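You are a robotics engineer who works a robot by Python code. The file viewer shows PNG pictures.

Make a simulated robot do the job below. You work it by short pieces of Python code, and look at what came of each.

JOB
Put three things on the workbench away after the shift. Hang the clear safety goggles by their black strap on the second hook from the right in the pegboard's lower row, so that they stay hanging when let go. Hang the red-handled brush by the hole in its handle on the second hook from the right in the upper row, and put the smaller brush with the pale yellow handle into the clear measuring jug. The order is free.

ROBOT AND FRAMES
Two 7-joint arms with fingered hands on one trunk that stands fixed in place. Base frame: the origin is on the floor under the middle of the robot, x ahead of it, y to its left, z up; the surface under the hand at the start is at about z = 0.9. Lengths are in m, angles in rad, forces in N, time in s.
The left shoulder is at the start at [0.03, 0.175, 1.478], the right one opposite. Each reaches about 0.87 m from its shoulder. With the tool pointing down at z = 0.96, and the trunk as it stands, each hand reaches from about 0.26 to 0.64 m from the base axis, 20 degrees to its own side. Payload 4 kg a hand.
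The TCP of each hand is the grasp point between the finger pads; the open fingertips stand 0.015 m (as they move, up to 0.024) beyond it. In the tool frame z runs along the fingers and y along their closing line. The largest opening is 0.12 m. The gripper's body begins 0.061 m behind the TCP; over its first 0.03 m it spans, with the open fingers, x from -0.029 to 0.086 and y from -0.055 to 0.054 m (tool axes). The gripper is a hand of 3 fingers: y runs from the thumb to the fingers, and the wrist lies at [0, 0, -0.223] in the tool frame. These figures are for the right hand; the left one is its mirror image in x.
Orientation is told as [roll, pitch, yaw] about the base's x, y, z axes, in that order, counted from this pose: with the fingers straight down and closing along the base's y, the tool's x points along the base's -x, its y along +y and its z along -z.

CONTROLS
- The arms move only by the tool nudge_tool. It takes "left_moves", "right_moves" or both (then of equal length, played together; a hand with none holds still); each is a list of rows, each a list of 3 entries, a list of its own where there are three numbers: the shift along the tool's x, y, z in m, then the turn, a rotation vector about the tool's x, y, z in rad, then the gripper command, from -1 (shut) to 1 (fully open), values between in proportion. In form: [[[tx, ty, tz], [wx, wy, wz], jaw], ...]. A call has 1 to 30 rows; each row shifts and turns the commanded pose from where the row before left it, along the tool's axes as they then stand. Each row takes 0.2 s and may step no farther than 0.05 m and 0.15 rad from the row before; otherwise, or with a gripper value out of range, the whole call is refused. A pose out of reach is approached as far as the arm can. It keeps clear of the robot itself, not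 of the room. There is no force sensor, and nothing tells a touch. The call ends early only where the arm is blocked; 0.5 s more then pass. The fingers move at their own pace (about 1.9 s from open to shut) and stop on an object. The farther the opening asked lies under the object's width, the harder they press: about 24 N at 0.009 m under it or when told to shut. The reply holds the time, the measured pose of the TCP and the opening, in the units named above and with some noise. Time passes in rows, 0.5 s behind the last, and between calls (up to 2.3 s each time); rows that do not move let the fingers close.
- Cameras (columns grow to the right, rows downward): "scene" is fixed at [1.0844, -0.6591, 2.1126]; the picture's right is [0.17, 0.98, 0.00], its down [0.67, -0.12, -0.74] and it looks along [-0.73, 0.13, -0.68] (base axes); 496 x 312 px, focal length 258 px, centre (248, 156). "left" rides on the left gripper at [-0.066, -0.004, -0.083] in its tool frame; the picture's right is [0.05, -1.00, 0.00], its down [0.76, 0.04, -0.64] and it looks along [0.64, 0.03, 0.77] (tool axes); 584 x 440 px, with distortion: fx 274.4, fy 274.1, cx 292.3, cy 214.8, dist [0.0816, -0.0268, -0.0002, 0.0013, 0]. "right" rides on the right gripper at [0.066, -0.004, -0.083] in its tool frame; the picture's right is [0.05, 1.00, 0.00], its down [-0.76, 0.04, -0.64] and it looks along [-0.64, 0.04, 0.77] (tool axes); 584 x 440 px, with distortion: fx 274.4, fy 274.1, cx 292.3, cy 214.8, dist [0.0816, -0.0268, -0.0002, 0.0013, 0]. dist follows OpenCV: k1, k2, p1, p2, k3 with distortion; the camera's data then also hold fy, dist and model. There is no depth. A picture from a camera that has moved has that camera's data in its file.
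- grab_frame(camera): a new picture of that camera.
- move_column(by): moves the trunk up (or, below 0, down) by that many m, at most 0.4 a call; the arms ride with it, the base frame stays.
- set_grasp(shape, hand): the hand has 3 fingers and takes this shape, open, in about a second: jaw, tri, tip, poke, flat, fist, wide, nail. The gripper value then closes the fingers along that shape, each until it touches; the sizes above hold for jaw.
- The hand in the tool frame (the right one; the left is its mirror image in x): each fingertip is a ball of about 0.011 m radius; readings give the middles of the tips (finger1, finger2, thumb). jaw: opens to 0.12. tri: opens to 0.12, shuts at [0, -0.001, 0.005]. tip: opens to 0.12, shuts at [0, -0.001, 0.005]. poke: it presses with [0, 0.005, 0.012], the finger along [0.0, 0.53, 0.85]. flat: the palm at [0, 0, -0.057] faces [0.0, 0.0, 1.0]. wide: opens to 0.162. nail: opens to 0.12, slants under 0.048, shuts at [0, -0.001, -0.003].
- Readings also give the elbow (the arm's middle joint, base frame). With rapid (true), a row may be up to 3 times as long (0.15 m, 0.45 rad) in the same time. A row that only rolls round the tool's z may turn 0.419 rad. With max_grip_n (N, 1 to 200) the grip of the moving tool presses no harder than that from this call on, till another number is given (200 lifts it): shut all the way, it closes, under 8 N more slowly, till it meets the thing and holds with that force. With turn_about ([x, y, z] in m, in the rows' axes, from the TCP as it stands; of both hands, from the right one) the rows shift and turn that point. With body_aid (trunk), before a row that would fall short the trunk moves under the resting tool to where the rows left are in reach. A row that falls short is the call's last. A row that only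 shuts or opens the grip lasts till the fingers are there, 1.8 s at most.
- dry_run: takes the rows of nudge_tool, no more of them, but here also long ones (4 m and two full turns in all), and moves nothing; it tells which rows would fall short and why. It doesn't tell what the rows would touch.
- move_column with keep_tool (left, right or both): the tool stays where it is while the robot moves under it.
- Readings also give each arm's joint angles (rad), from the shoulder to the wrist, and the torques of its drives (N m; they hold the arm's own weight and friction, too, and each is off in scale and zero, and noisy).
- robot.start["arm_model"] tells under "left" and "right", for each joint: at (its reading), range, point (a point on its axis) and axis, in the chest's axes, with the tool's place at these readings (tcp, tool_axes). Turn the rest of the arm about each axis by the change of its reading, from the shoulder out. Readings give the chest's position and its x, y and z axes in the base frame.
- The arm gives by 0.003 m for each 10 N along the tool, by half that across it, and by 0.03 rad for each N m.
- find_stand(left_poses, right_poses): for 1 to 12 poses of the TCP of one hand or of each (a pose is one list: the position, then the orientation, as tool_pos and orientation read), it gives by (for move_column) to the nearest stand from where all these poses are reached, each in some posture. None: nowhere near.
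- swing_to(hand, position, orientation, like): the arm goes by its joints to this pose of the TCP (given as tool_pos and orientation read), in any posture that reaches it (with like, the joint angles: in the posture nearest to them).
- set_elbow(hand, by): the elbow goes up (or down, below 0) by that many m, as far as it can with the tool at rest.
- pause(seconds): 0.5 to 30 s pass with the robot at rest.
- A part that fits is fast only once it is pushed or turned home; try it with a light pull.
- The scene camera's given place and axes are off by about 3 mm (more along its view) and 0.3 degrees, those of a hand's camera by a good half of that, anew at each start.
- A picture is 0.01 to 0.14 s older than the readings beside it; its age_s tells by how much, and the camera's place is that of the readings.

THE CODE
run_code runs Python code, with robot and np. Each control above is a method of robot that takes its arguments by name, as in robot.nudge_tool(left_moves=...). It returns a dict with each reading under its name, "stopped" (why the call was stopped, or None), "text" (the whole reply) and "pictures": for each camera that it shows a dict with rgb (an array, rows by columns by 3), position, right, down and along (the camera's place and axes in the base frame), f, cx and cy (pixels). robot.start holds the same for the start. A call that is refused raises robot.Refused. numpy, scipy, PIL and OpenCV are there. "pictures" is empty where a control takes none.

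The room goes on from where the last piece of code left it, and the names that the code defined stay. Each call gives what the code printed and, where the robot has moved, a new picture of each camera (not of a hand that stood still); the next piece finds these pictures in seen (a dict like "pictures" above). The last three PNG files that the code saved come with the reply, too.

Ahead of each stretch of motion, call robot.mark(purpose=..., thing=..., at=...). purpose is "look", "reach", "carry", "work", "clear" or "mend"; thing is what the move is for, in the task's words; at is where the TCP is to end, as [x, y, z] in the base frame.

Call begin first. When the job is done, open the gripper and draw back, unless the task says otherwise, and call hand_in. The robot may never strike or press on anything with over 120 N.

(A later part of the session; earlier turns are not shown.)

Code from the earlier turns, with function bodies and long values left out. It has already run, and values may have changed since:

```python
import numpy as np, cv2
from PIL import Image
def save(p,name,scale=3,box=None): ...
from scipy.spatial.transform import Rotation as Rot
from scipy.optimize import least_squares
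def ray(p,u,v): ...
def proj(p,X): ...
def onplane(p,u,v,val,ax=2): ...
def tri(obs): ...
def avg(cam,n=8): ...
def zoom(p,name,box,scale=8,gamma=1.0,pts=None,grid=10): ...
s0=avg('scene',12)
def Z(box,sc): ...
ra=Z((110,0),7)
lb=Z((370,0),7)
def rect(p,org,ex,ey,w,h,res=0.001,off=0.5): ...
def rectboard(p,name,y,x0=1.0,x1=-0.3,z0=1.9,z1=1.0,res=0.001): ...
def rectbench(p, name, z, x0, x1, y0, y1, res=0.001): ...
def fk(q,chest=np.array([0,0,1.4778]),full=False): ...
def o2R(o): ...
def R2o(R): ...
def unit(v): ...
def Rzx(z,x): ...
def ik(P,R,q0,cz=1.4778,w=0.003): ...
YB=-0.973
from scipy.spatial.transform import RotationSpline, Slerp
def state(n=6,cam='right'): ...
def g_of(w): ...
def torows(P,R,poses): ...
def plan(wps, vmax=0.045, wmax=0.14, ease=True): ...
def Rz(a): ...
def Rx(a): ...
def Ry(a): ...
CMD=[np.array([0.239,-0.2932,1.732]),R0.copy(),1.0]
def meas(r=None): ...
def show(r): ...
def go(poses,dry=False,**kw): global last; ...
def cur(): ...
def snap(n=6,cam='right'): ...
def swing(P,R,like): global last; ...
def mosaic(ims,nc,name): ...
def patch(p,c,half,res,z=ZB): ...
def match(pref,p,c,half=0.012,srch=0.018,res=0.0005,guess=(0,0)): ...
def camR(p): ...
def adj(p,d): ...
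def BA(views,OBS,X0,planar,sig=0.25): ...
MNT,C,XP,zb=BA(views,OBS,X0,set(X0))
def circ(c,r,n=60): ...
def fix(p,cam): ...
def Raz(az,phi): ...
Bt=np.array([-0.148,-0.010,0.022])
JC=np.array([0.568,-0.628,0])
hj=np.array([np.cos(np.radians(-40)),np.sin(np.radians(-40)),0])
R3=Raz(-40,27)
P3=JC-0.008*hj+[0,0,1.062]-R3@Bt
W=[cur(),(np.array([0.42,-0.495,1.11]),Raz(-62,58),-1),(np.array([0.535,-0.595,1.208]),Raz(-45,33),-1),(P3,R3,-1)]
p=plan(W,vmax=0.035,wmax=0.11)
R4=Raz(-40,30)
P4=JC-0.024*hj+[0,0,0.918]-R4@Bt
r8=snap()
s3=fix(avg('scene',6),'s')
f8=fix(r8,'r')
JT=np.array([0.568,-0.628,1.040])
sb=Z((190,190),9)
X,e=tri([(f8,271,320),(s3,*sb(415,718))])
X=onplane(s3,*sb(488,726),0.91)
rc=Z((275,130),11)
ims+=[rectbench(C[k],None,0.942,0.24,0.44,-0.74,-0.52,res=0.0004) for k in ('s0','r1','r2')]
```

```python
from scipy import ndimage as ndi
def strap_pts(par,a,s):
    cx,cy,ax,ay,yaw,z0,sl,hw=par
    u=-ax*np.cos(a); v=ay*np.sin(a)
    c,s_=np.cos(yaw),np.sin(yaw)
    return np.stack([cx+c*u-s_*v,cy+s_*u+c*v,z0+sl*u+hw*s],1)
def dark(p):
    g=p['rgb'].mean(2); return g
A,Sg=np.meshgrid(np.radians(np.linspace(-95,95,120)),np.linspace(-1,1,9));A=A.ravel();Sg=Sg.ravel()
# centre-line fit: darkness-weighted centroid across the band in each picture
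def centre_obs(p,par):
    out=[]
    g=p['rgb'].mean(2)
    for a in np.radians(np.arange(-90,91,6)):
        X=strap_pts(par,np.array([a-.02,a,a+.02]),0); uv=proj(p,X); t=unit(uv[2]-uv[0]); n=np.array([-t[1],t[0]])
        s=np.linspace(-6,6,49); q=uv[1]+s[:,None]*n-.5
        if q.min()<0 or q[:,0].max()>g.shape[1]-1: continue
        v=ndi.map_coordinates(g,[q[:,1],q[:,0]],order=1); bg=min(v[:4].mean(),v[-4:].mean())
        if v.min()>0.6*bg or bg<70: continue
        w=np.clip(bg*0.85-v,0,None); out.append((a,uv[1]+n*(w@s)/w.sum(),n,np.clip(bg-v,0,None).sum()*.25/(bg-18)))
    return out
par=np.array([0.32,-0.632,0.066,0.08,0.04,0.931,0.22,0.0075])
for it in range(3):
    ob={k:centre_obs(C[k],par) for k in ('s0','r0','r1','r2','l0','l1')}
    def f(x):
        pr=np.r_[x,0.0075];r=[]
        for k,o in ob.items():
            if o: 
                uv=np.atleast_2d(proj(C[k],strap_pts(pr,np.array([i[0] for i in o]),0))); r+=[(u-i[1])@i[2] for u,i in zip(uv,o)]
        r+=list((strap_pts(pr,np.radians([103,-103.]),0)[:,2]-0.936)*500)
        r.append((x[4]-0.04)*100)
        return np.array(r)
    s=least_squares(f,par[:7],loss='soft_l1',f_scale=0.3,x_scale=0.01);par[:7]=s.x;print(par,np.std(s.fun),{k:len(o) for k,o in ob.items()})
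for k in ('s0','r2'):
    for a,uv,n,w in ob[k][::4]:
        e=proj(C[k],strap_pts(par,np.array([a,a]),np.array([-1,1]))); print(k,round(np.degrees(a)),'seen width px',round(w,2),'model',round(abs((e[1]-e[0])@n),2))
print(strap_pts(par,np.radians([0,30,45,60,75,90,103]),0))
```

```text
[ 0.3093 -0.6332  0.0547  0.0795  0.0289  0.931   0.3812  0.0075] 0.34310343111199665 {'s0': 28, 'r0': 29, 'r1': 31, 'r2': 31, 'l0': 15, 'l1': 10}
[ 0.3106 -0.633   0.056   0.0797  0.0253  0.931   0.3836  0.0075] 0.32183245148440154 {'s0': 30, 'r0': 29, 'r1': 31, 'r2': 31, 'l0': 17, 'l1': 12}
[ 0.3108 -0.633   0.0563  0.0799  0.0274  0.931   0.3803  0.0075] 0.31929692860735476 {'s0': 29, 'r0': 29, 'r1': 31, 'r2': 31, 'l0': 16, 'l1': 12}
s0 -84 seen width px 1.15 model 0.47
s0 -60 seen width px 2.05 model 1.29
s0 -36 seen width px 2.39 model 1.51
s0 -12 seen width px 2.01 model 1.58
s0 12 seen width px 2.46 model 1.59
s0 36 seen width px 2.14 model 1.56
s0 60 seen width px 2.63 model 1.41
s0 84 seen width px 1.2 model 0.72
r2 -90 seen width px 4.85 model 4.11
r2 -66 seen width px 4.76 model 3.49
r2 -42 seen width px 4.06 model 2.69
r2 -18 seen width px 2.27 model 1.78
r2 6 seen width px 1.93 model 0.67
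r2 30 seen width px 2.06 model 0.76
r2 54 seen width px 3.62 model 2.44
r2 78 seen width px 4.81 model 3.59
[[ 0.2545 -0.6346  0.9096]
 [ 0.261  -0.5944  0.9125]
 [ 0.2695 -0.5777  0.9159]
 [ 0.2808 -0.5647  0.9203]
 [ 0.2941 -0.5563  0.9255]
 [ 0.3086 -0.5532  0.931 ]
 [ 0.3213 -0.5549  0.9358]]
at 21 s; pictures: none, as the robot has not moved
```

```python
Gp=np.array([0.261,-0.594,0.9125]); nG=unit([-0.936,0.351,0])
RG=Rzx([0,0,-1],np.cross(nG,[0,0,-1])); print(RG)
gG=g_of(0.036)
W=[(CMD[0],CMD[1],1.0),(np.array([0.43,-0.605,1.14]),Raz(-72,58),0.2),(np.array([0.285,-0.592,1.03]),Raz(-105,86),gG),(Gp+[0,0,0.065],RG,gG)]
p=plan(W)
o=go(p,dry=True)
if 'every row is in reach' in o['text']:
    robot.mark(purpose='reach',thing='clear safety goggles',at=list(map(float,Gp)))
    last=robot.set_grasp(shape='jaw',hand='right'); CMD[2]=1.0; show(last)
    go(p,max_grip_n=200); r9=snap(); save(r9,'a.png',2.5)
```

```text
[[-0.3511 -0.9363  0.    ]
 [-0.9363  0.3511  0.    ]
 [ 0.      0.     -1.    ]]
14 rows: every row is in reach
right fingertips at the last pose, as now bent (base frame): [[0.249, -0.606, 0.979], [0.26, -0.578, 0.98], [0.27, -0.598, 0.983]]
t 22.2 stopped None P [ 0.5928 -0.6614  1.203 ] dP [ 0.0009 -0.0003 -0.0009] dR [-0.0018  0.0035 -0.0026] w 0.1192
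 q [0.241, 0.759, -0.733, 1.351, -0.565, -0.234, 2.313] elbow [0.2663, -0.3263, 1.4592] chest [0.0005, -0.0003, 1.2787]
 tips [[0.0151, 0.0654, 0.007], [-0.0156, 0.0649, 0.007], [0.0003, -0.0665, 0.0058]] tau [-5.43, -16.66, -2.07, -5.74, 0.14, -0.86, -0.03]
14 rows
t 25.5 stopped None P [ 0.2614 -0.5938  0.9765] dP [ 0.0004  0.0002 -0.001 ] dR [0.0016 0.0015 0.002 ] w 0.0368
 q [0.756, 0.677, -0.442, 1.662, 0.201, 0.548, 2.279] elbow [0.1896, -0.4185, 1.4449] chest [0.0004, 0.0, 1.2784]
 tips [[0.0155, 0.0283, 0.0039], [-0.0151, 0.0267, 0.0045], [-0.0003, -0.0285, 0.002]] tau [-3.64, -16.17, -1.45, -3.18, -0.14, -0.12, -0.02]
cam in tool [ 0.0661 -0.002  -0.0821] [ 0.0543  0.9985 -0.0002] [-0.6432  0.0351  0.765 ]
at 25 s; pictures: scene, right, a.png
```

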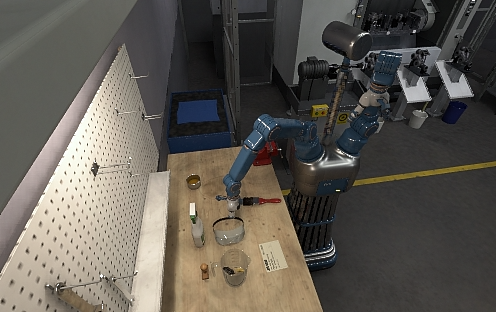

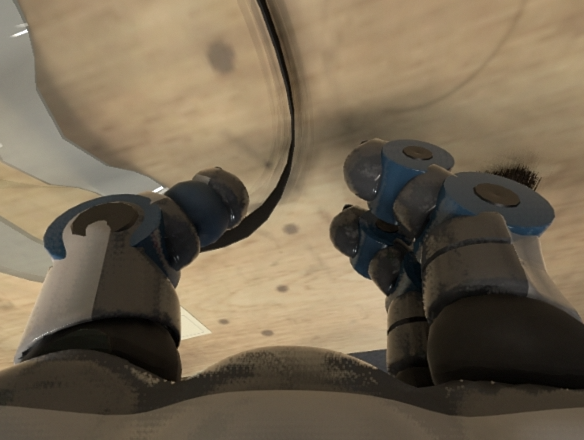

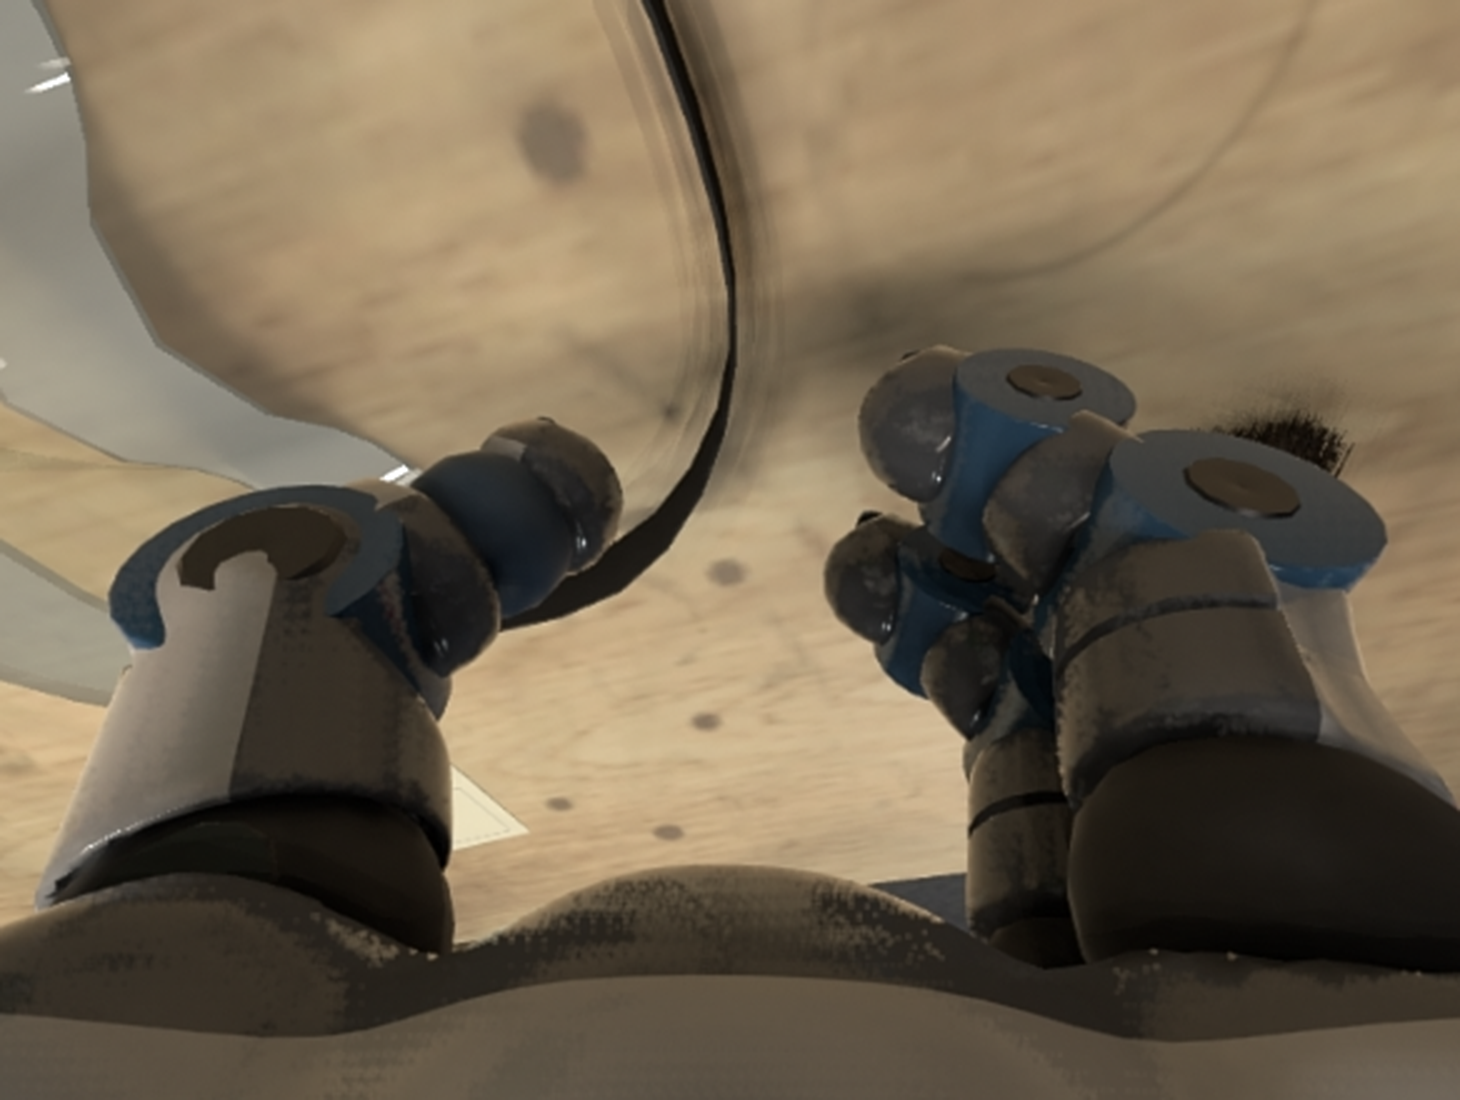

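```python
f9=fix(r9,'r')
aa=np.radians(np.arange(-30,104,5.))
par2=par.copy();par2[7]=0.008
pts=np.r_[strap_pts(par2,aa,1),strap_pts(par2,aa,-1)]
zoom(r9,'a.png',(170,0,340,270),5,gamma=0.6,pts=proj(f9,pts)-.5)
zoom(r9,'b.png',(170,0,340,270),5,gamma=0.5)
print(onplane(f9,552/2.5,141/2.5,0.9006),XP[0],onplane(f9,727/2.5,572/2.5,0.9006),XP[1])
```

```text
[ 0.2836 -0.6387  0.9006] [ 0.2845 -0.6367  0.9006] [ 0.2859 -0.5166  0.9006] [ 0.2867 -0.5145  0.9006]
at 25 s; pictures: a.png, b.png
```

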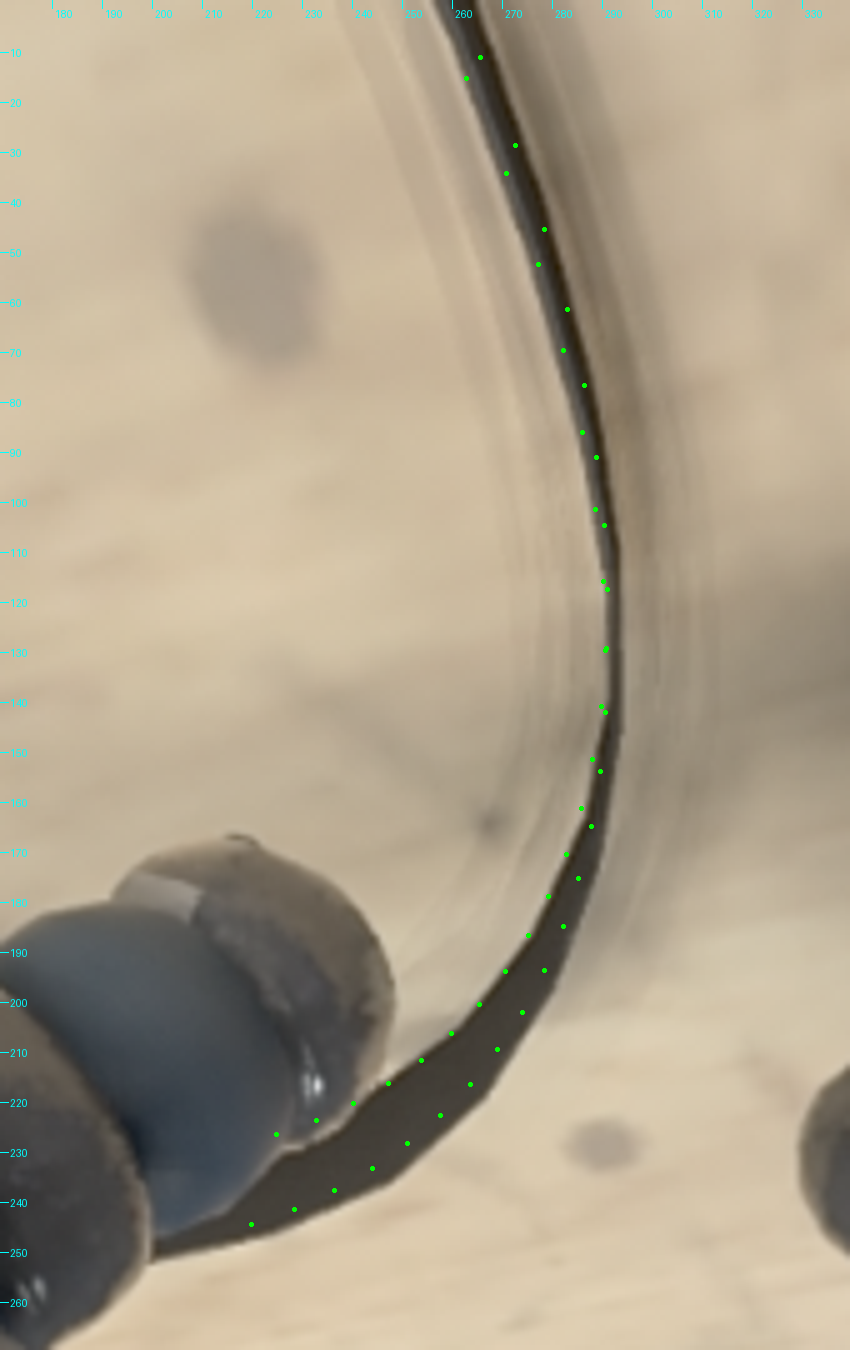

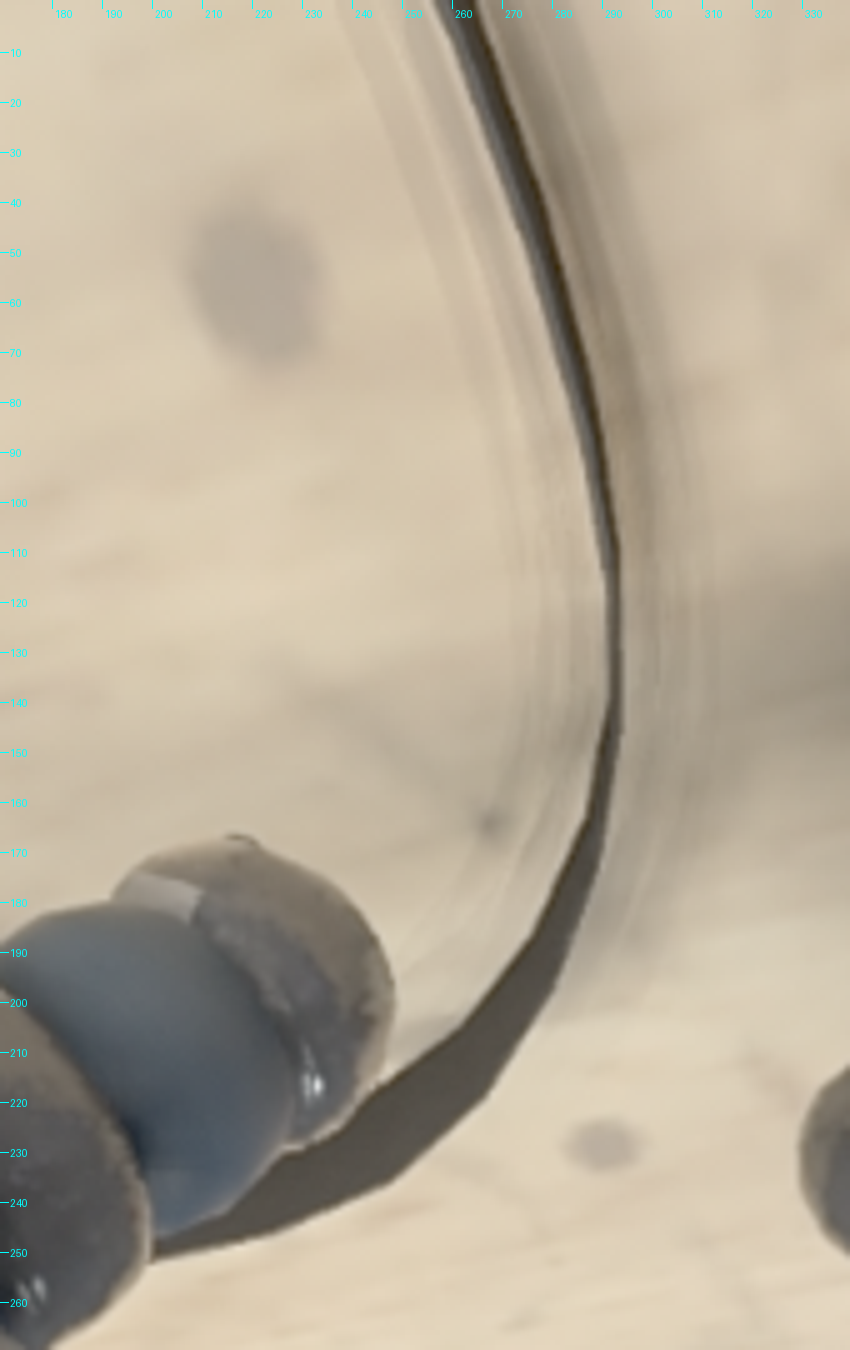

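```python
Gp=np.array([0.2628,-0.5888,0.9208]); nG=unit([-0.912,0.41,0]); RG=Rzx([0,0,-1],np.cross(nG,[0,0,-1]))
g2=g_of(0.024)
go(plan([cur(),(Gp+[0,0,0.02],RG,g2),(Gp,RG,g2)],vmax=0.016))
r10=snap(); save(r10,'a.png',2.5)
```

```text
5 rows
t 27.0 stopped None P [ 0.2639 -0.5896  0.9203] dP [ 0.0011 -0.0008 -0.0005] dR [0.0025 0.0032 0.0027] w 0.0265
 q [0.796, 0.812, -0.412, 1.616, 0.269, 0.466, 2.299] elbow [0.2051, -0.4319, 1.4002] chest [0.0008, 0.0009, 1.2776]
 tips [[0.0151, 0.0218, 0.0043], [-0.0149, 0.0217, 0.0036], [0.0006, -0.022, 0.0016]] tau [-3.39, -17.01, -1.1, -2.7, -0.06, -0.11, -0.03]
cam in tool [ 0.0659 -0.0018 -0.082 ] [ 0.0516  0.9987 -0.0007] [-0.6424  0.0337  0.7656]
at 27 s; pictures: scene, right, a.png
```

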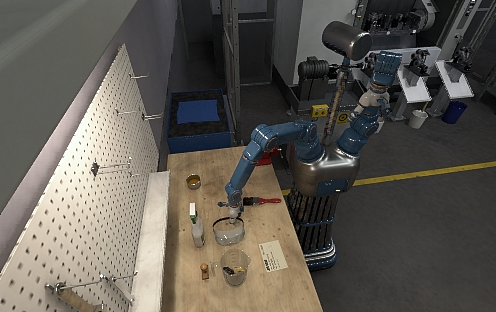

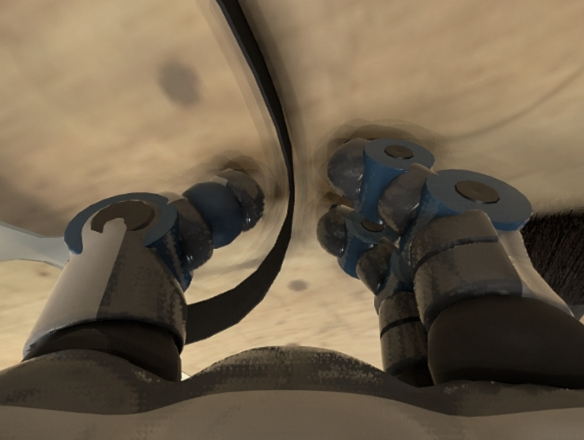

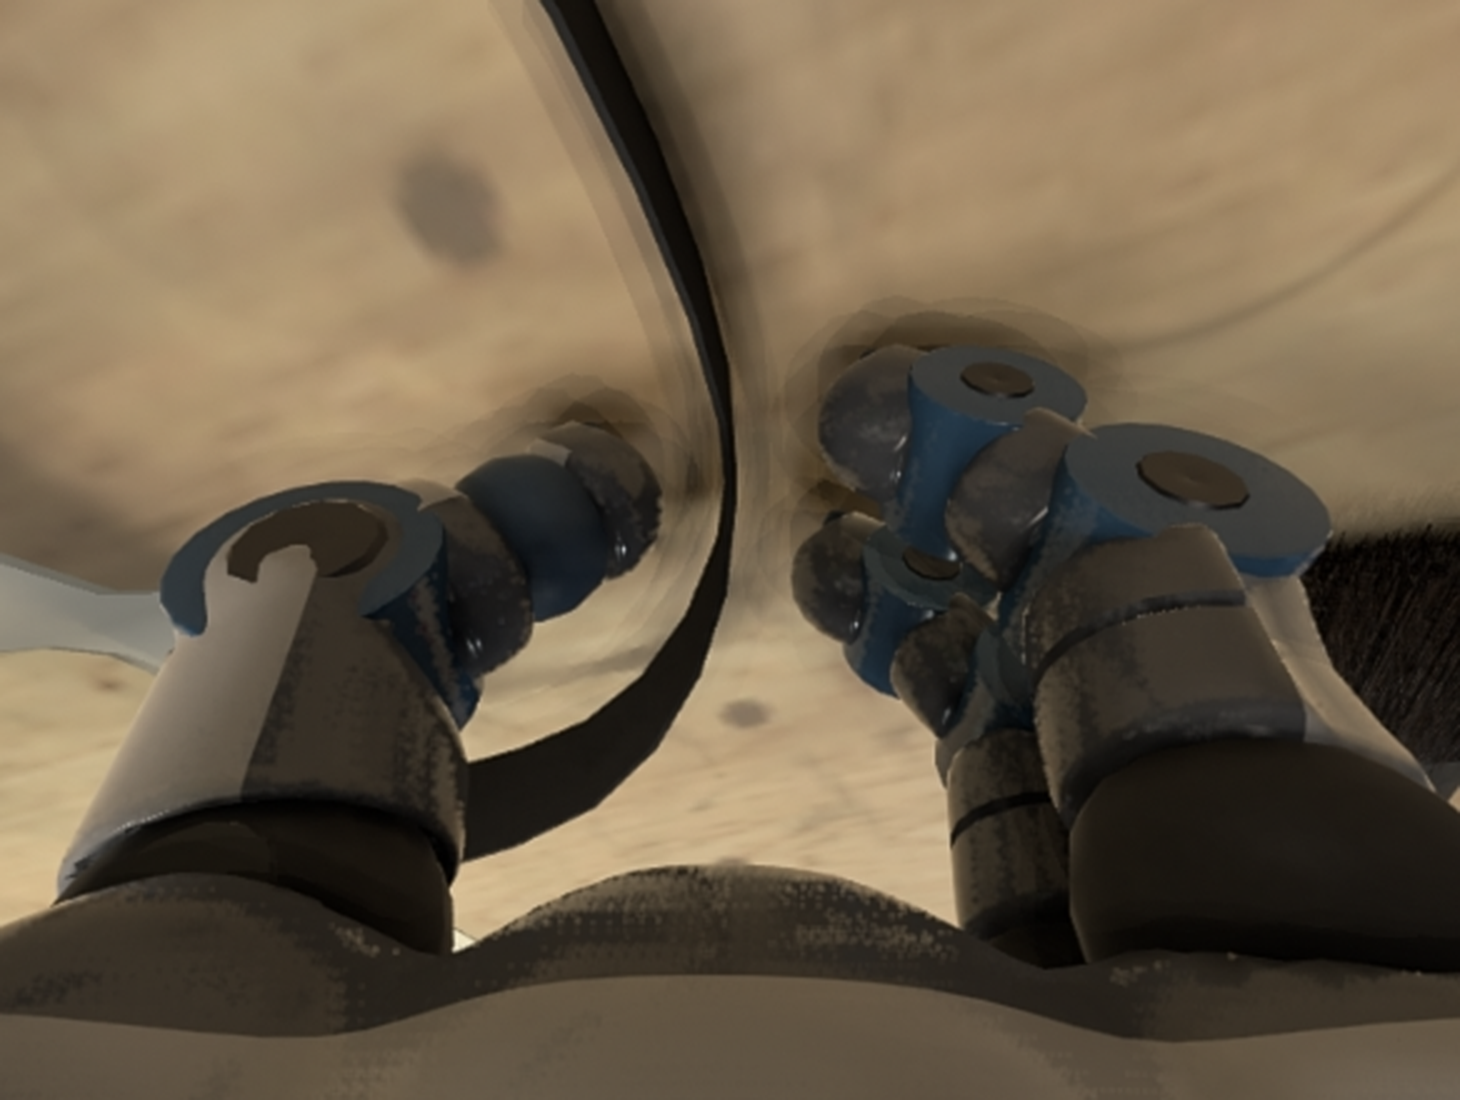

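```python
Gp[2]=0.918
go([(Gp,RG,g_of(0.012)),(Gp,RG,-1)])
r11=snap(); save(r11,'a.png',2.5); s4=fix(avg('scene',6),'s'); zoom(s4,'b.png',(190,180,270,260),11)
```

```text
2 rows
t 28.5 stopped None P [ 0.2618 -0.5887  0.9192] dP [-0.001   0.0001  0.0012] dR [ 0.0042  0.0069 -0.0003] w 0.0001
 q [0.796, 0.815, -0.414, 1.616, 0.269, 0.464, 2.299] elbow [0.2042, -0.433, 1.4019] chest [0.0003, 0.0012, 1.2776]
 tips [[0.0152, 0.0089, 0.0067], [-0.0153, 0.0081, 0.0072], [-0.0002, -0.0107, 0.0037]] tau [-3.94, -15.02, -0.93, -3.24, 0.06, -0.32, -0.02]
cam in tool [ 0.0657 -0.0026 -0.0821] [0.0551 0.9985 0.0024] [-0.6424  0.0336  0.7657]
at 28 s; pictures: scene, right, a.png, b.png
```

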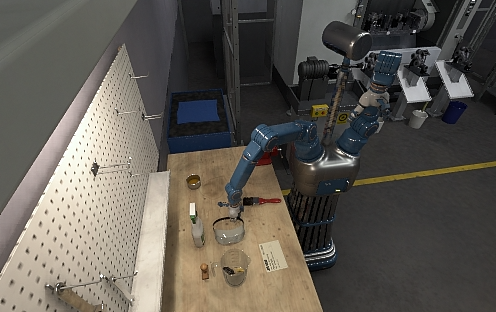

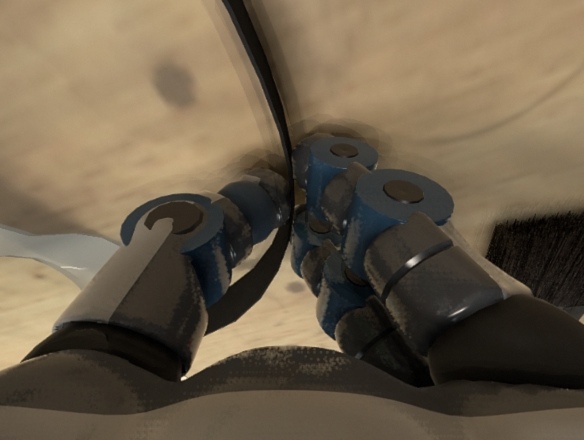

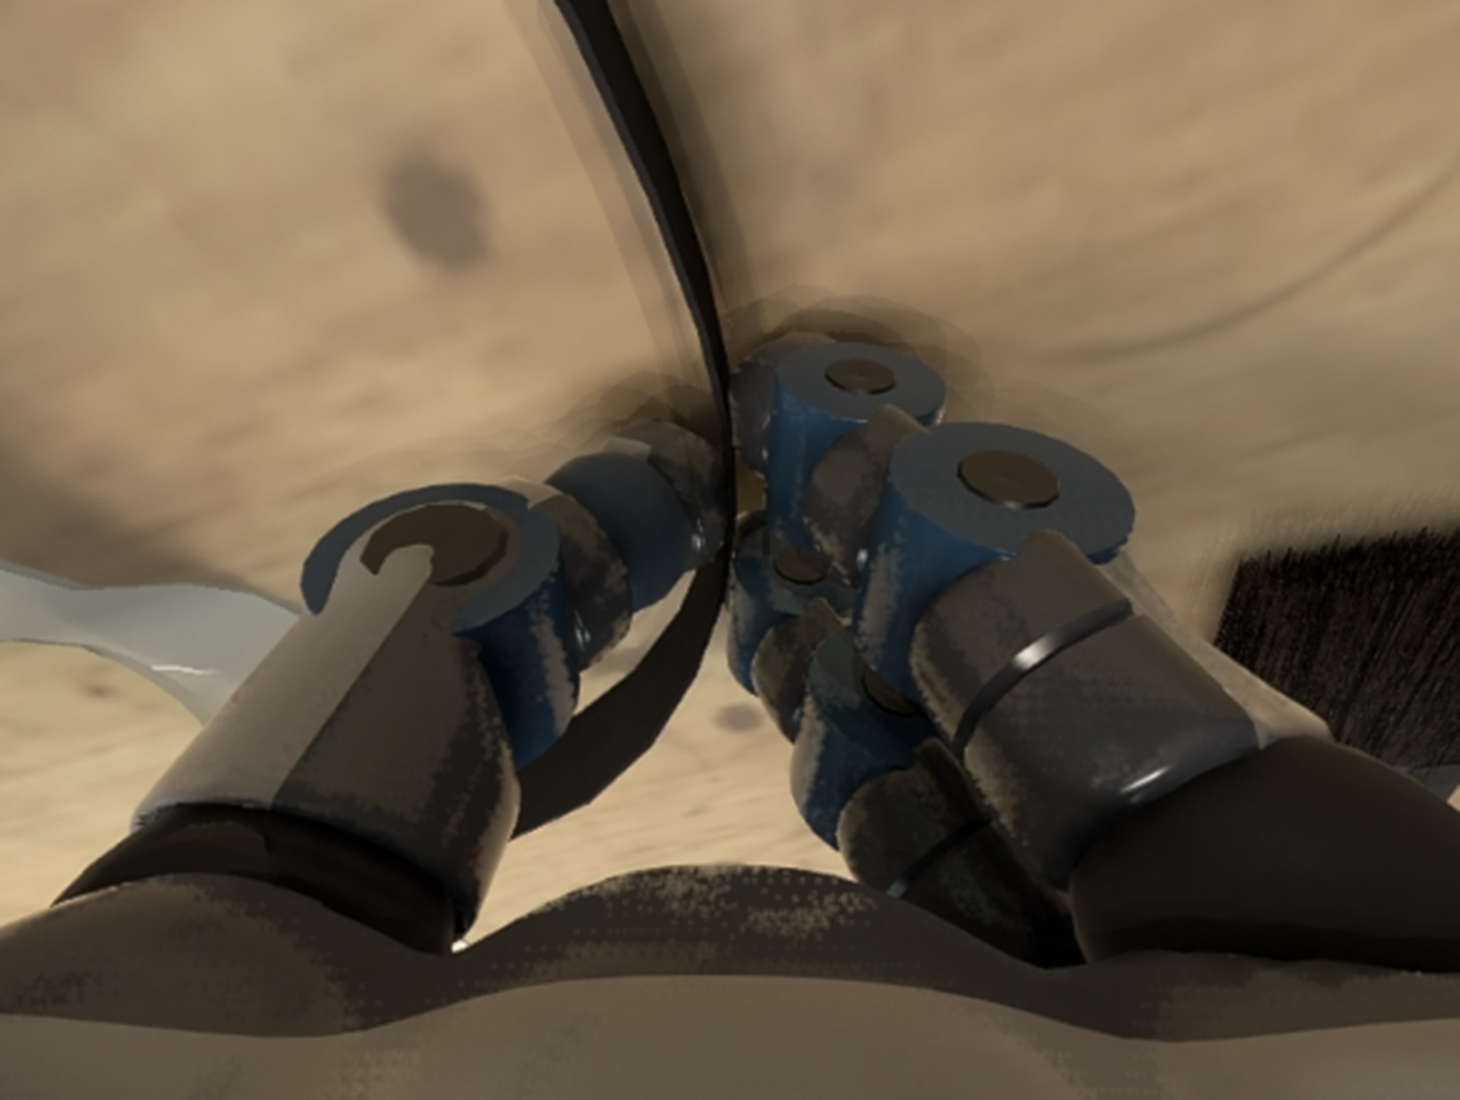

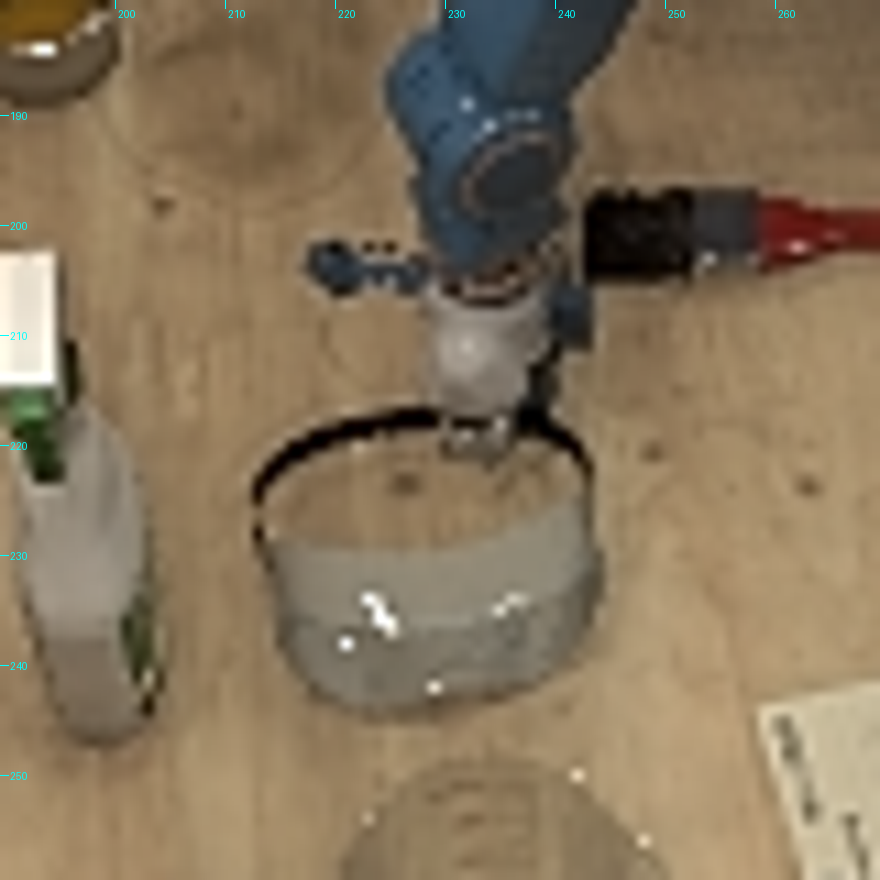

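```python
robot.mark(purpose='carry',thing='clear safety goggles',at=[0.315,-0.93,1.42])
go([(Gp+[0,0,z],RG,-1) for z in (0.006,0.016,0.032,0.052,0.07,0.08)])
r12=snap(); save(r12,'a.png',2.5); s5=fix(avg('scene',6),'s'); zoom(s5,'b.png',(190,170,270,260),11)
```

```text
6 rows
t 30.4 stopped None P [ 0.263  -0.5872  0.9975] dP [ 0.0002  0.0016 -0.0005] dR [0.004  0.0015 0.0007] w 0.0001
 q [0.691, 0.634, -0.504, 1.695, 0.229, 0.576, 2.327] elbow [0.1898, -0.4078, 1.4612] chest [0.0008, 0.0007, 1.2776]
 tips [[0.0149, 0.0086, 0.007], [-0.0158, 0.0072, 0.0075], [0.0001, -0.0113, 0.0028]] tau [-2.97, -16.16, -0.84, -3.47, 0.04, -0.14, -0.04]
cam in tool [ 0.068  -0.0037 -0.0824] [0.0541 0.9985 0.0022] [-0.6414  0.033   0.7665]
at 30 s; pictures: scene, right, a.png, b.png
```

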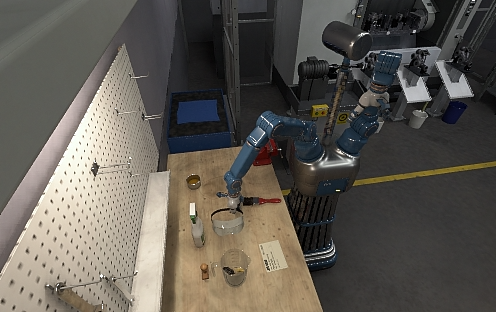

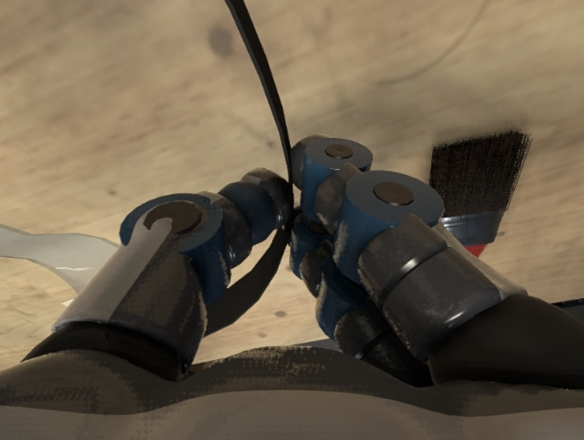

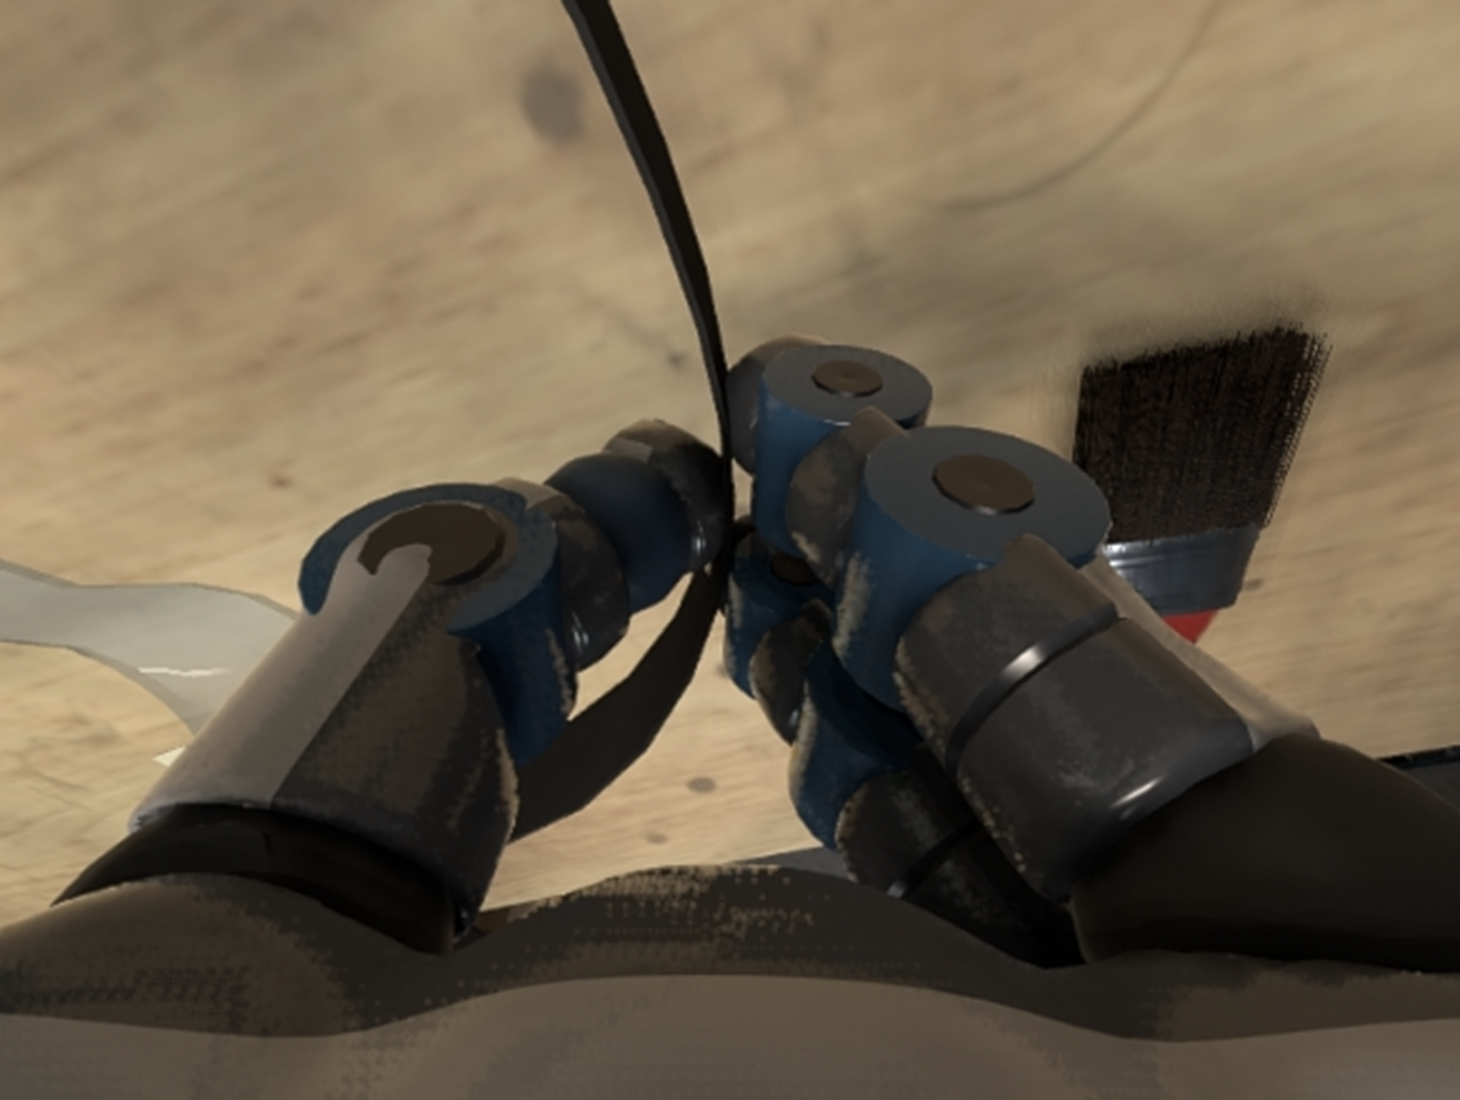

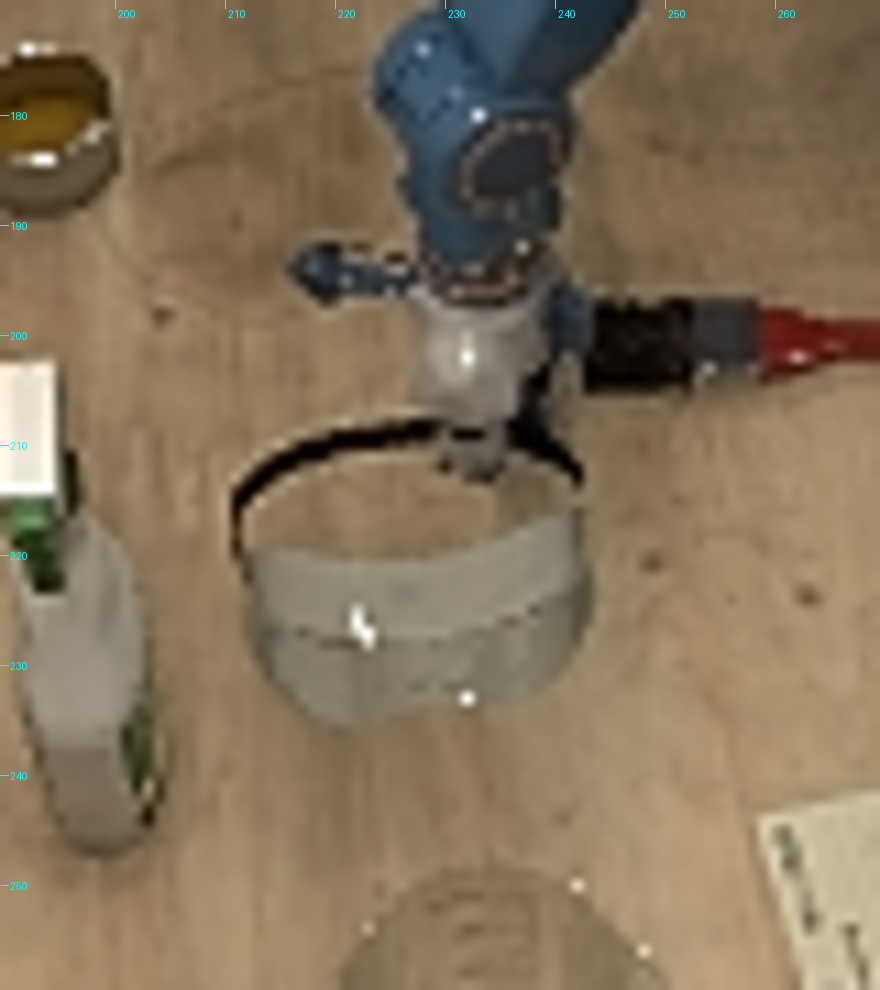

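```python
cs=C['s0']
a=rectboard(cs,'a.png',-0.973,1.0,-0.15,1.8,1.15,res=0.0008)
g_=a.astype(float).mean(2)
# hole pitch on the near part of the board
sub=g_[int((1.8-1.74)/.0008):int((1.8-1.30)/.0008),int((1.0-0.70)/.0008):int((1.0-0.45)/.0008)]
for ax in (0,1):
    pr=sub.mean(ax);pr=pr-ndi.gaussian_filter1d(pr,30);ps=np.linspace(0.023,0.028,501)
    sp=[abs((pr*np.hanning(len(pr))*np.exp(2j*np.pi*np.arange(len(pr))*.0008/p_)).sum()) for p_ in ps];print('pitch',ps[np.argmax(sp)])
for nm_,b,uvs in [('up2',(118.2,113.2),[(137.5,110.8),(139.3,105.3)]),('low2',(131.6,175.2),[(148,173)]),('wr',(108,280),[(134,275.3),(137,271.5)])]:
    b=onplane(cs,*b,YB+0.003,1); print(nm_,b,[onplane(cs,*uv,b[0],0) for uv in uvs])
print('shelf',onplane(cs,148.7,173,YB,1))
zoom(s0,'b.png',(120,158,165,188),25)
```

```text
pitch 0.02509
pitch 0.02527
up2 [ 0.2649 -0.97    1.6284] [array([ 0.2649, -0.9056,  1.6312]), array([ 0.2649, -0.8941,  1.6518])]
low2 [ 0.3635 -0.97    1.4234] [array([ 0.3635, -0.9113,  1.4249])]
wr [ 0.7444 -0.97    1.4234] [array([ 0.7444, -0.9043,  1.4258]), array([ 0.7444, -0.8918,  1.4437])]
shelf [ 0.1789 -0.973   1.2476]
at 30 s; pictures: a.png, b.png
```

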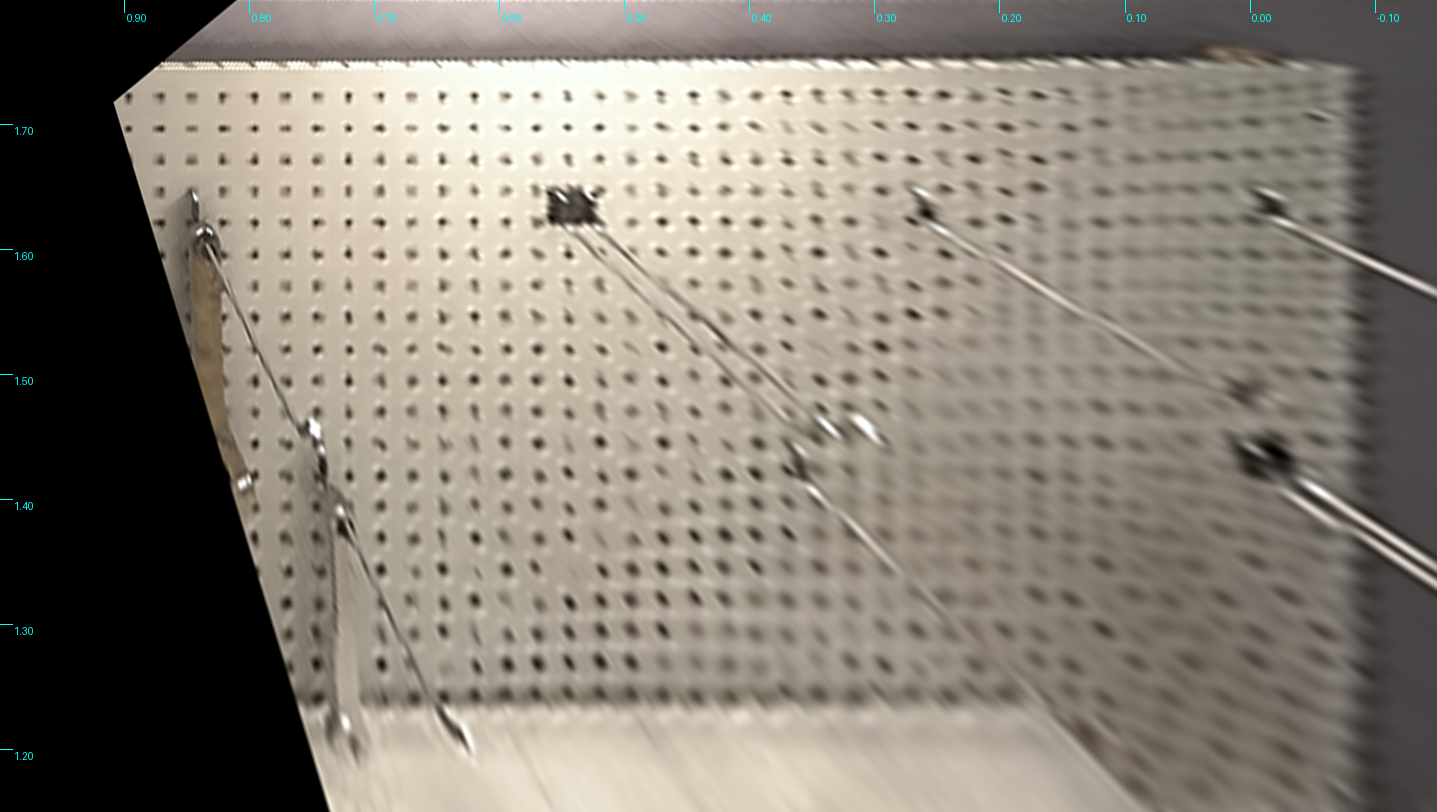

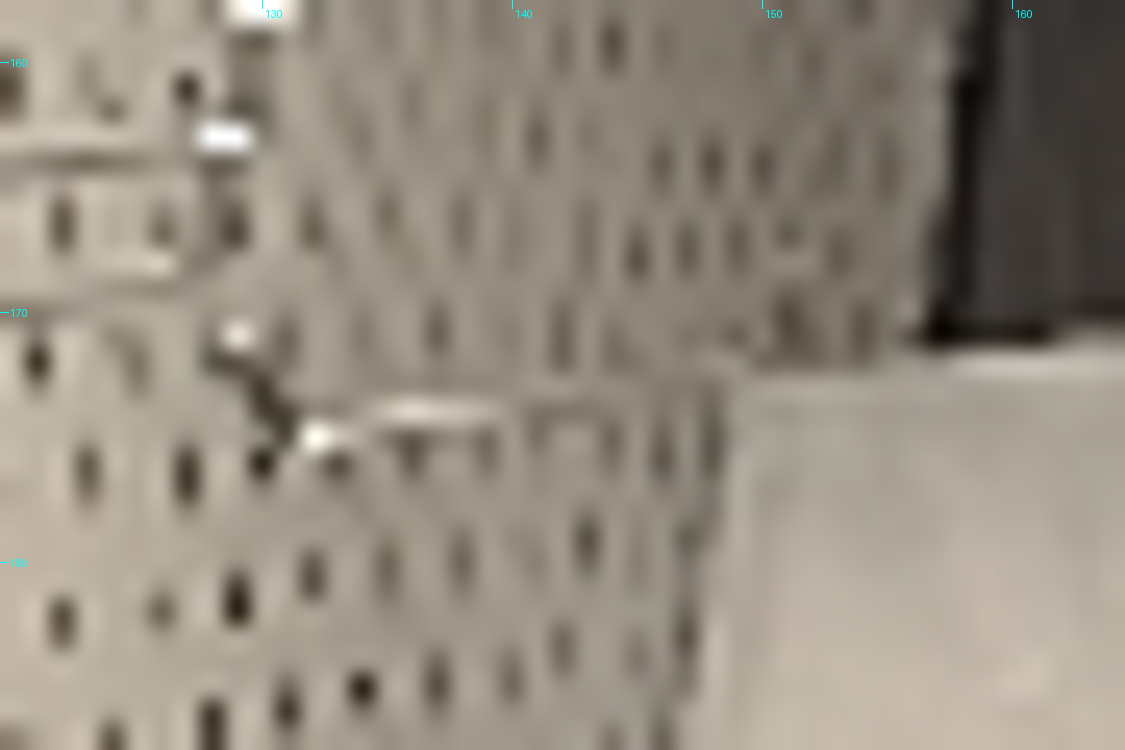

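```python
toT=lambda X,P,R:(np.atleast_2d(X)-P)@R
GP=toT(np.r_[strap_pts(par,np.radians(np.linspace(-103,103,15)),0),[[x,y,z] for x,y in ((0.34,-0.555),(0.38,-0.555),(0.41,-0.60),(0.418,-0.635),(0.41,-0.67),(0.38,-0.715),(0.34,-0.712)) for z in (0.901,0.972)]],Gp,RG)
apexT=GP[7]; upT=RG.T@unit([-1,-0.027,0]); print(apexT,upT)
def Rgog(tilt):
    zt=np.array([0,-np.cos(np.radians(tilt)),np.sin(np.radians(tilt))]); upw=np.array([0,np.sin(np.radians(tilt)),np.cos(np.radians(tilt))])
    Wm=np.stack([upw,np.cross(zt,upw),zt],1); Tm=np.stack([upT,np.cross([0,0,1],upT),[0,0,1]],1); return Wm@Tm.T
RH=Rgog(6); print(RH)
HL=np.array([0.3615,-0.93,1.421])
Pfin=HL-RH@np.array([0.045,-0.0135,apexT[2]]); Pin=HL-RH@np.array([0.042,-0.056,apexT[2]]); Ppre=Pin+[0,0.10,0]
print(Pfin,Pin,Ppre)
def gplan(P0):
    Rm=Slerp([0,1],Rot.from_matrix([RG,RH]))([0.45,0.9]).as_matrix()
    return plan([(P0,RG,-1),(np.array([0.27,-0.625,1.34]),Rm[0],-1),(np.array([0.295,-0.75,1.44]),Rm[1],-1),(Ppre,RH,-1)],vmax=0.035,wmax=0.115)
p=gplan(CMD[0]+[0,0,0.2])
for P,R,_ in p:
    X=P+GP@R.T; print(P,'ymin %.3f zmin %.3f'%(X[:,1].min(),X[:,2].min()),'spray dist %.3f'%np.linalg.norm(X-np.clip(X,[0.30,-0.81,0.9],[0.42,-0.76,1.175]),axis=1).min())
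dn=np.array([0,0,0.2])
o=go([(P-dn,R,g) for P,R,g in p]+[(Pin-dn,RH,-1),(Pfin-dn,RH,-1)],dry=True)
```

```text
[ 0.0451 -0.0112  0.0084] [0.4345 0.9007 0.    ]
[[ 0.9007 -0.4345  0.    ]
 [ 0.0454  0.0941 -0.9945]
 [ 0.4321  0.8957  0.1045]]
[ 0.3151 -0.9224  1.4128] [ 0.2993 -0.9183  1.4521] [ 0.2993 -0.8183  1.4521]
[ 0.2629 -0.5891  1.2095] ymin -0.712 zmin 1.186 spray dist 0.052
[ 0.2632 -0.5906  1.2282] ymin -0.707 zmin 1.195 spray dist 0.065
[ 0.2637 -0.5933  1.2463] ymin -0.705 zmin 1.203 spray dist 0.078
[ 0.2644 -0.597   1.2639] ymin -0.704 zmin 1.210 spray dist 0.092
[ 0.2654 -0.6017  1.2809] ymin -0.703 zmin 1.217 spray dist 0.105
[ 0.2664 -0.6071  1.2972] ymin -0.703 zmin 1.224 spray dist 0.116
[ 0.2676 -0.613   1.3128] ymin -0.702 zmin 1.231 spray dist 0.127
[ 0.2689 -0.6193  1.3278] ymin -0.703 zmin 1.236 spray dist 0.136
[ 0.2702 -0.6259  1.3419] ymin -0.703 zmin 1.241 spray dist 0.141
[ 0.272  -0.6339  1.3558] ymin -0.704 zmin 1.247 spray dist 0.141
[ 0.2746 -0.6438  1.3695] ymin -0.708 zmin 1.253 spray dist 0.140
[ 0.2776 -0.6556  1.3828] ymin -0.714 zmin 1.259 spray dist 0.138
[ 0.281  -0.6694  1.3956] ymin -0.721 zmin 1.266 spray dist 0.130
[ 0.2845 -0.6851  1.4076] ymin -0.731 zmin 1.273 spray dist 0.123
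[ 0.288  -0.7025  1.4188] ymin -0.744 zmin 1.280 spray dist 0.117
[ 0.2913 -0.7218  1.4288] ymin -0.758 zmin 1.286 spray dist 0.114
[ 0.2942 -0.7428  1.4375] ymin -0.775 zmin 1.291 spray dist 0.116
[ 0.2967 -0.7704  1.445 ] ymin -0.800 zmin 1.294 spray dist 0.121
[ 0.2986 -0.8046  1.4503] ymin -0.835 zmin 1.294 spray dist 0.119
[ 0.2993 -0.8183  1.4521] ymin -0.851 zmin 1.293 spray dist 0.118
22 rows: every row is in reach
right fingertips at the last pose, as now bent (base frame): [[0.325, -0.928, 1.227], [0.298, -0.93, 1.213], [0.32, -0.927, 1.203]]
at 30 s; pictures: scene
```

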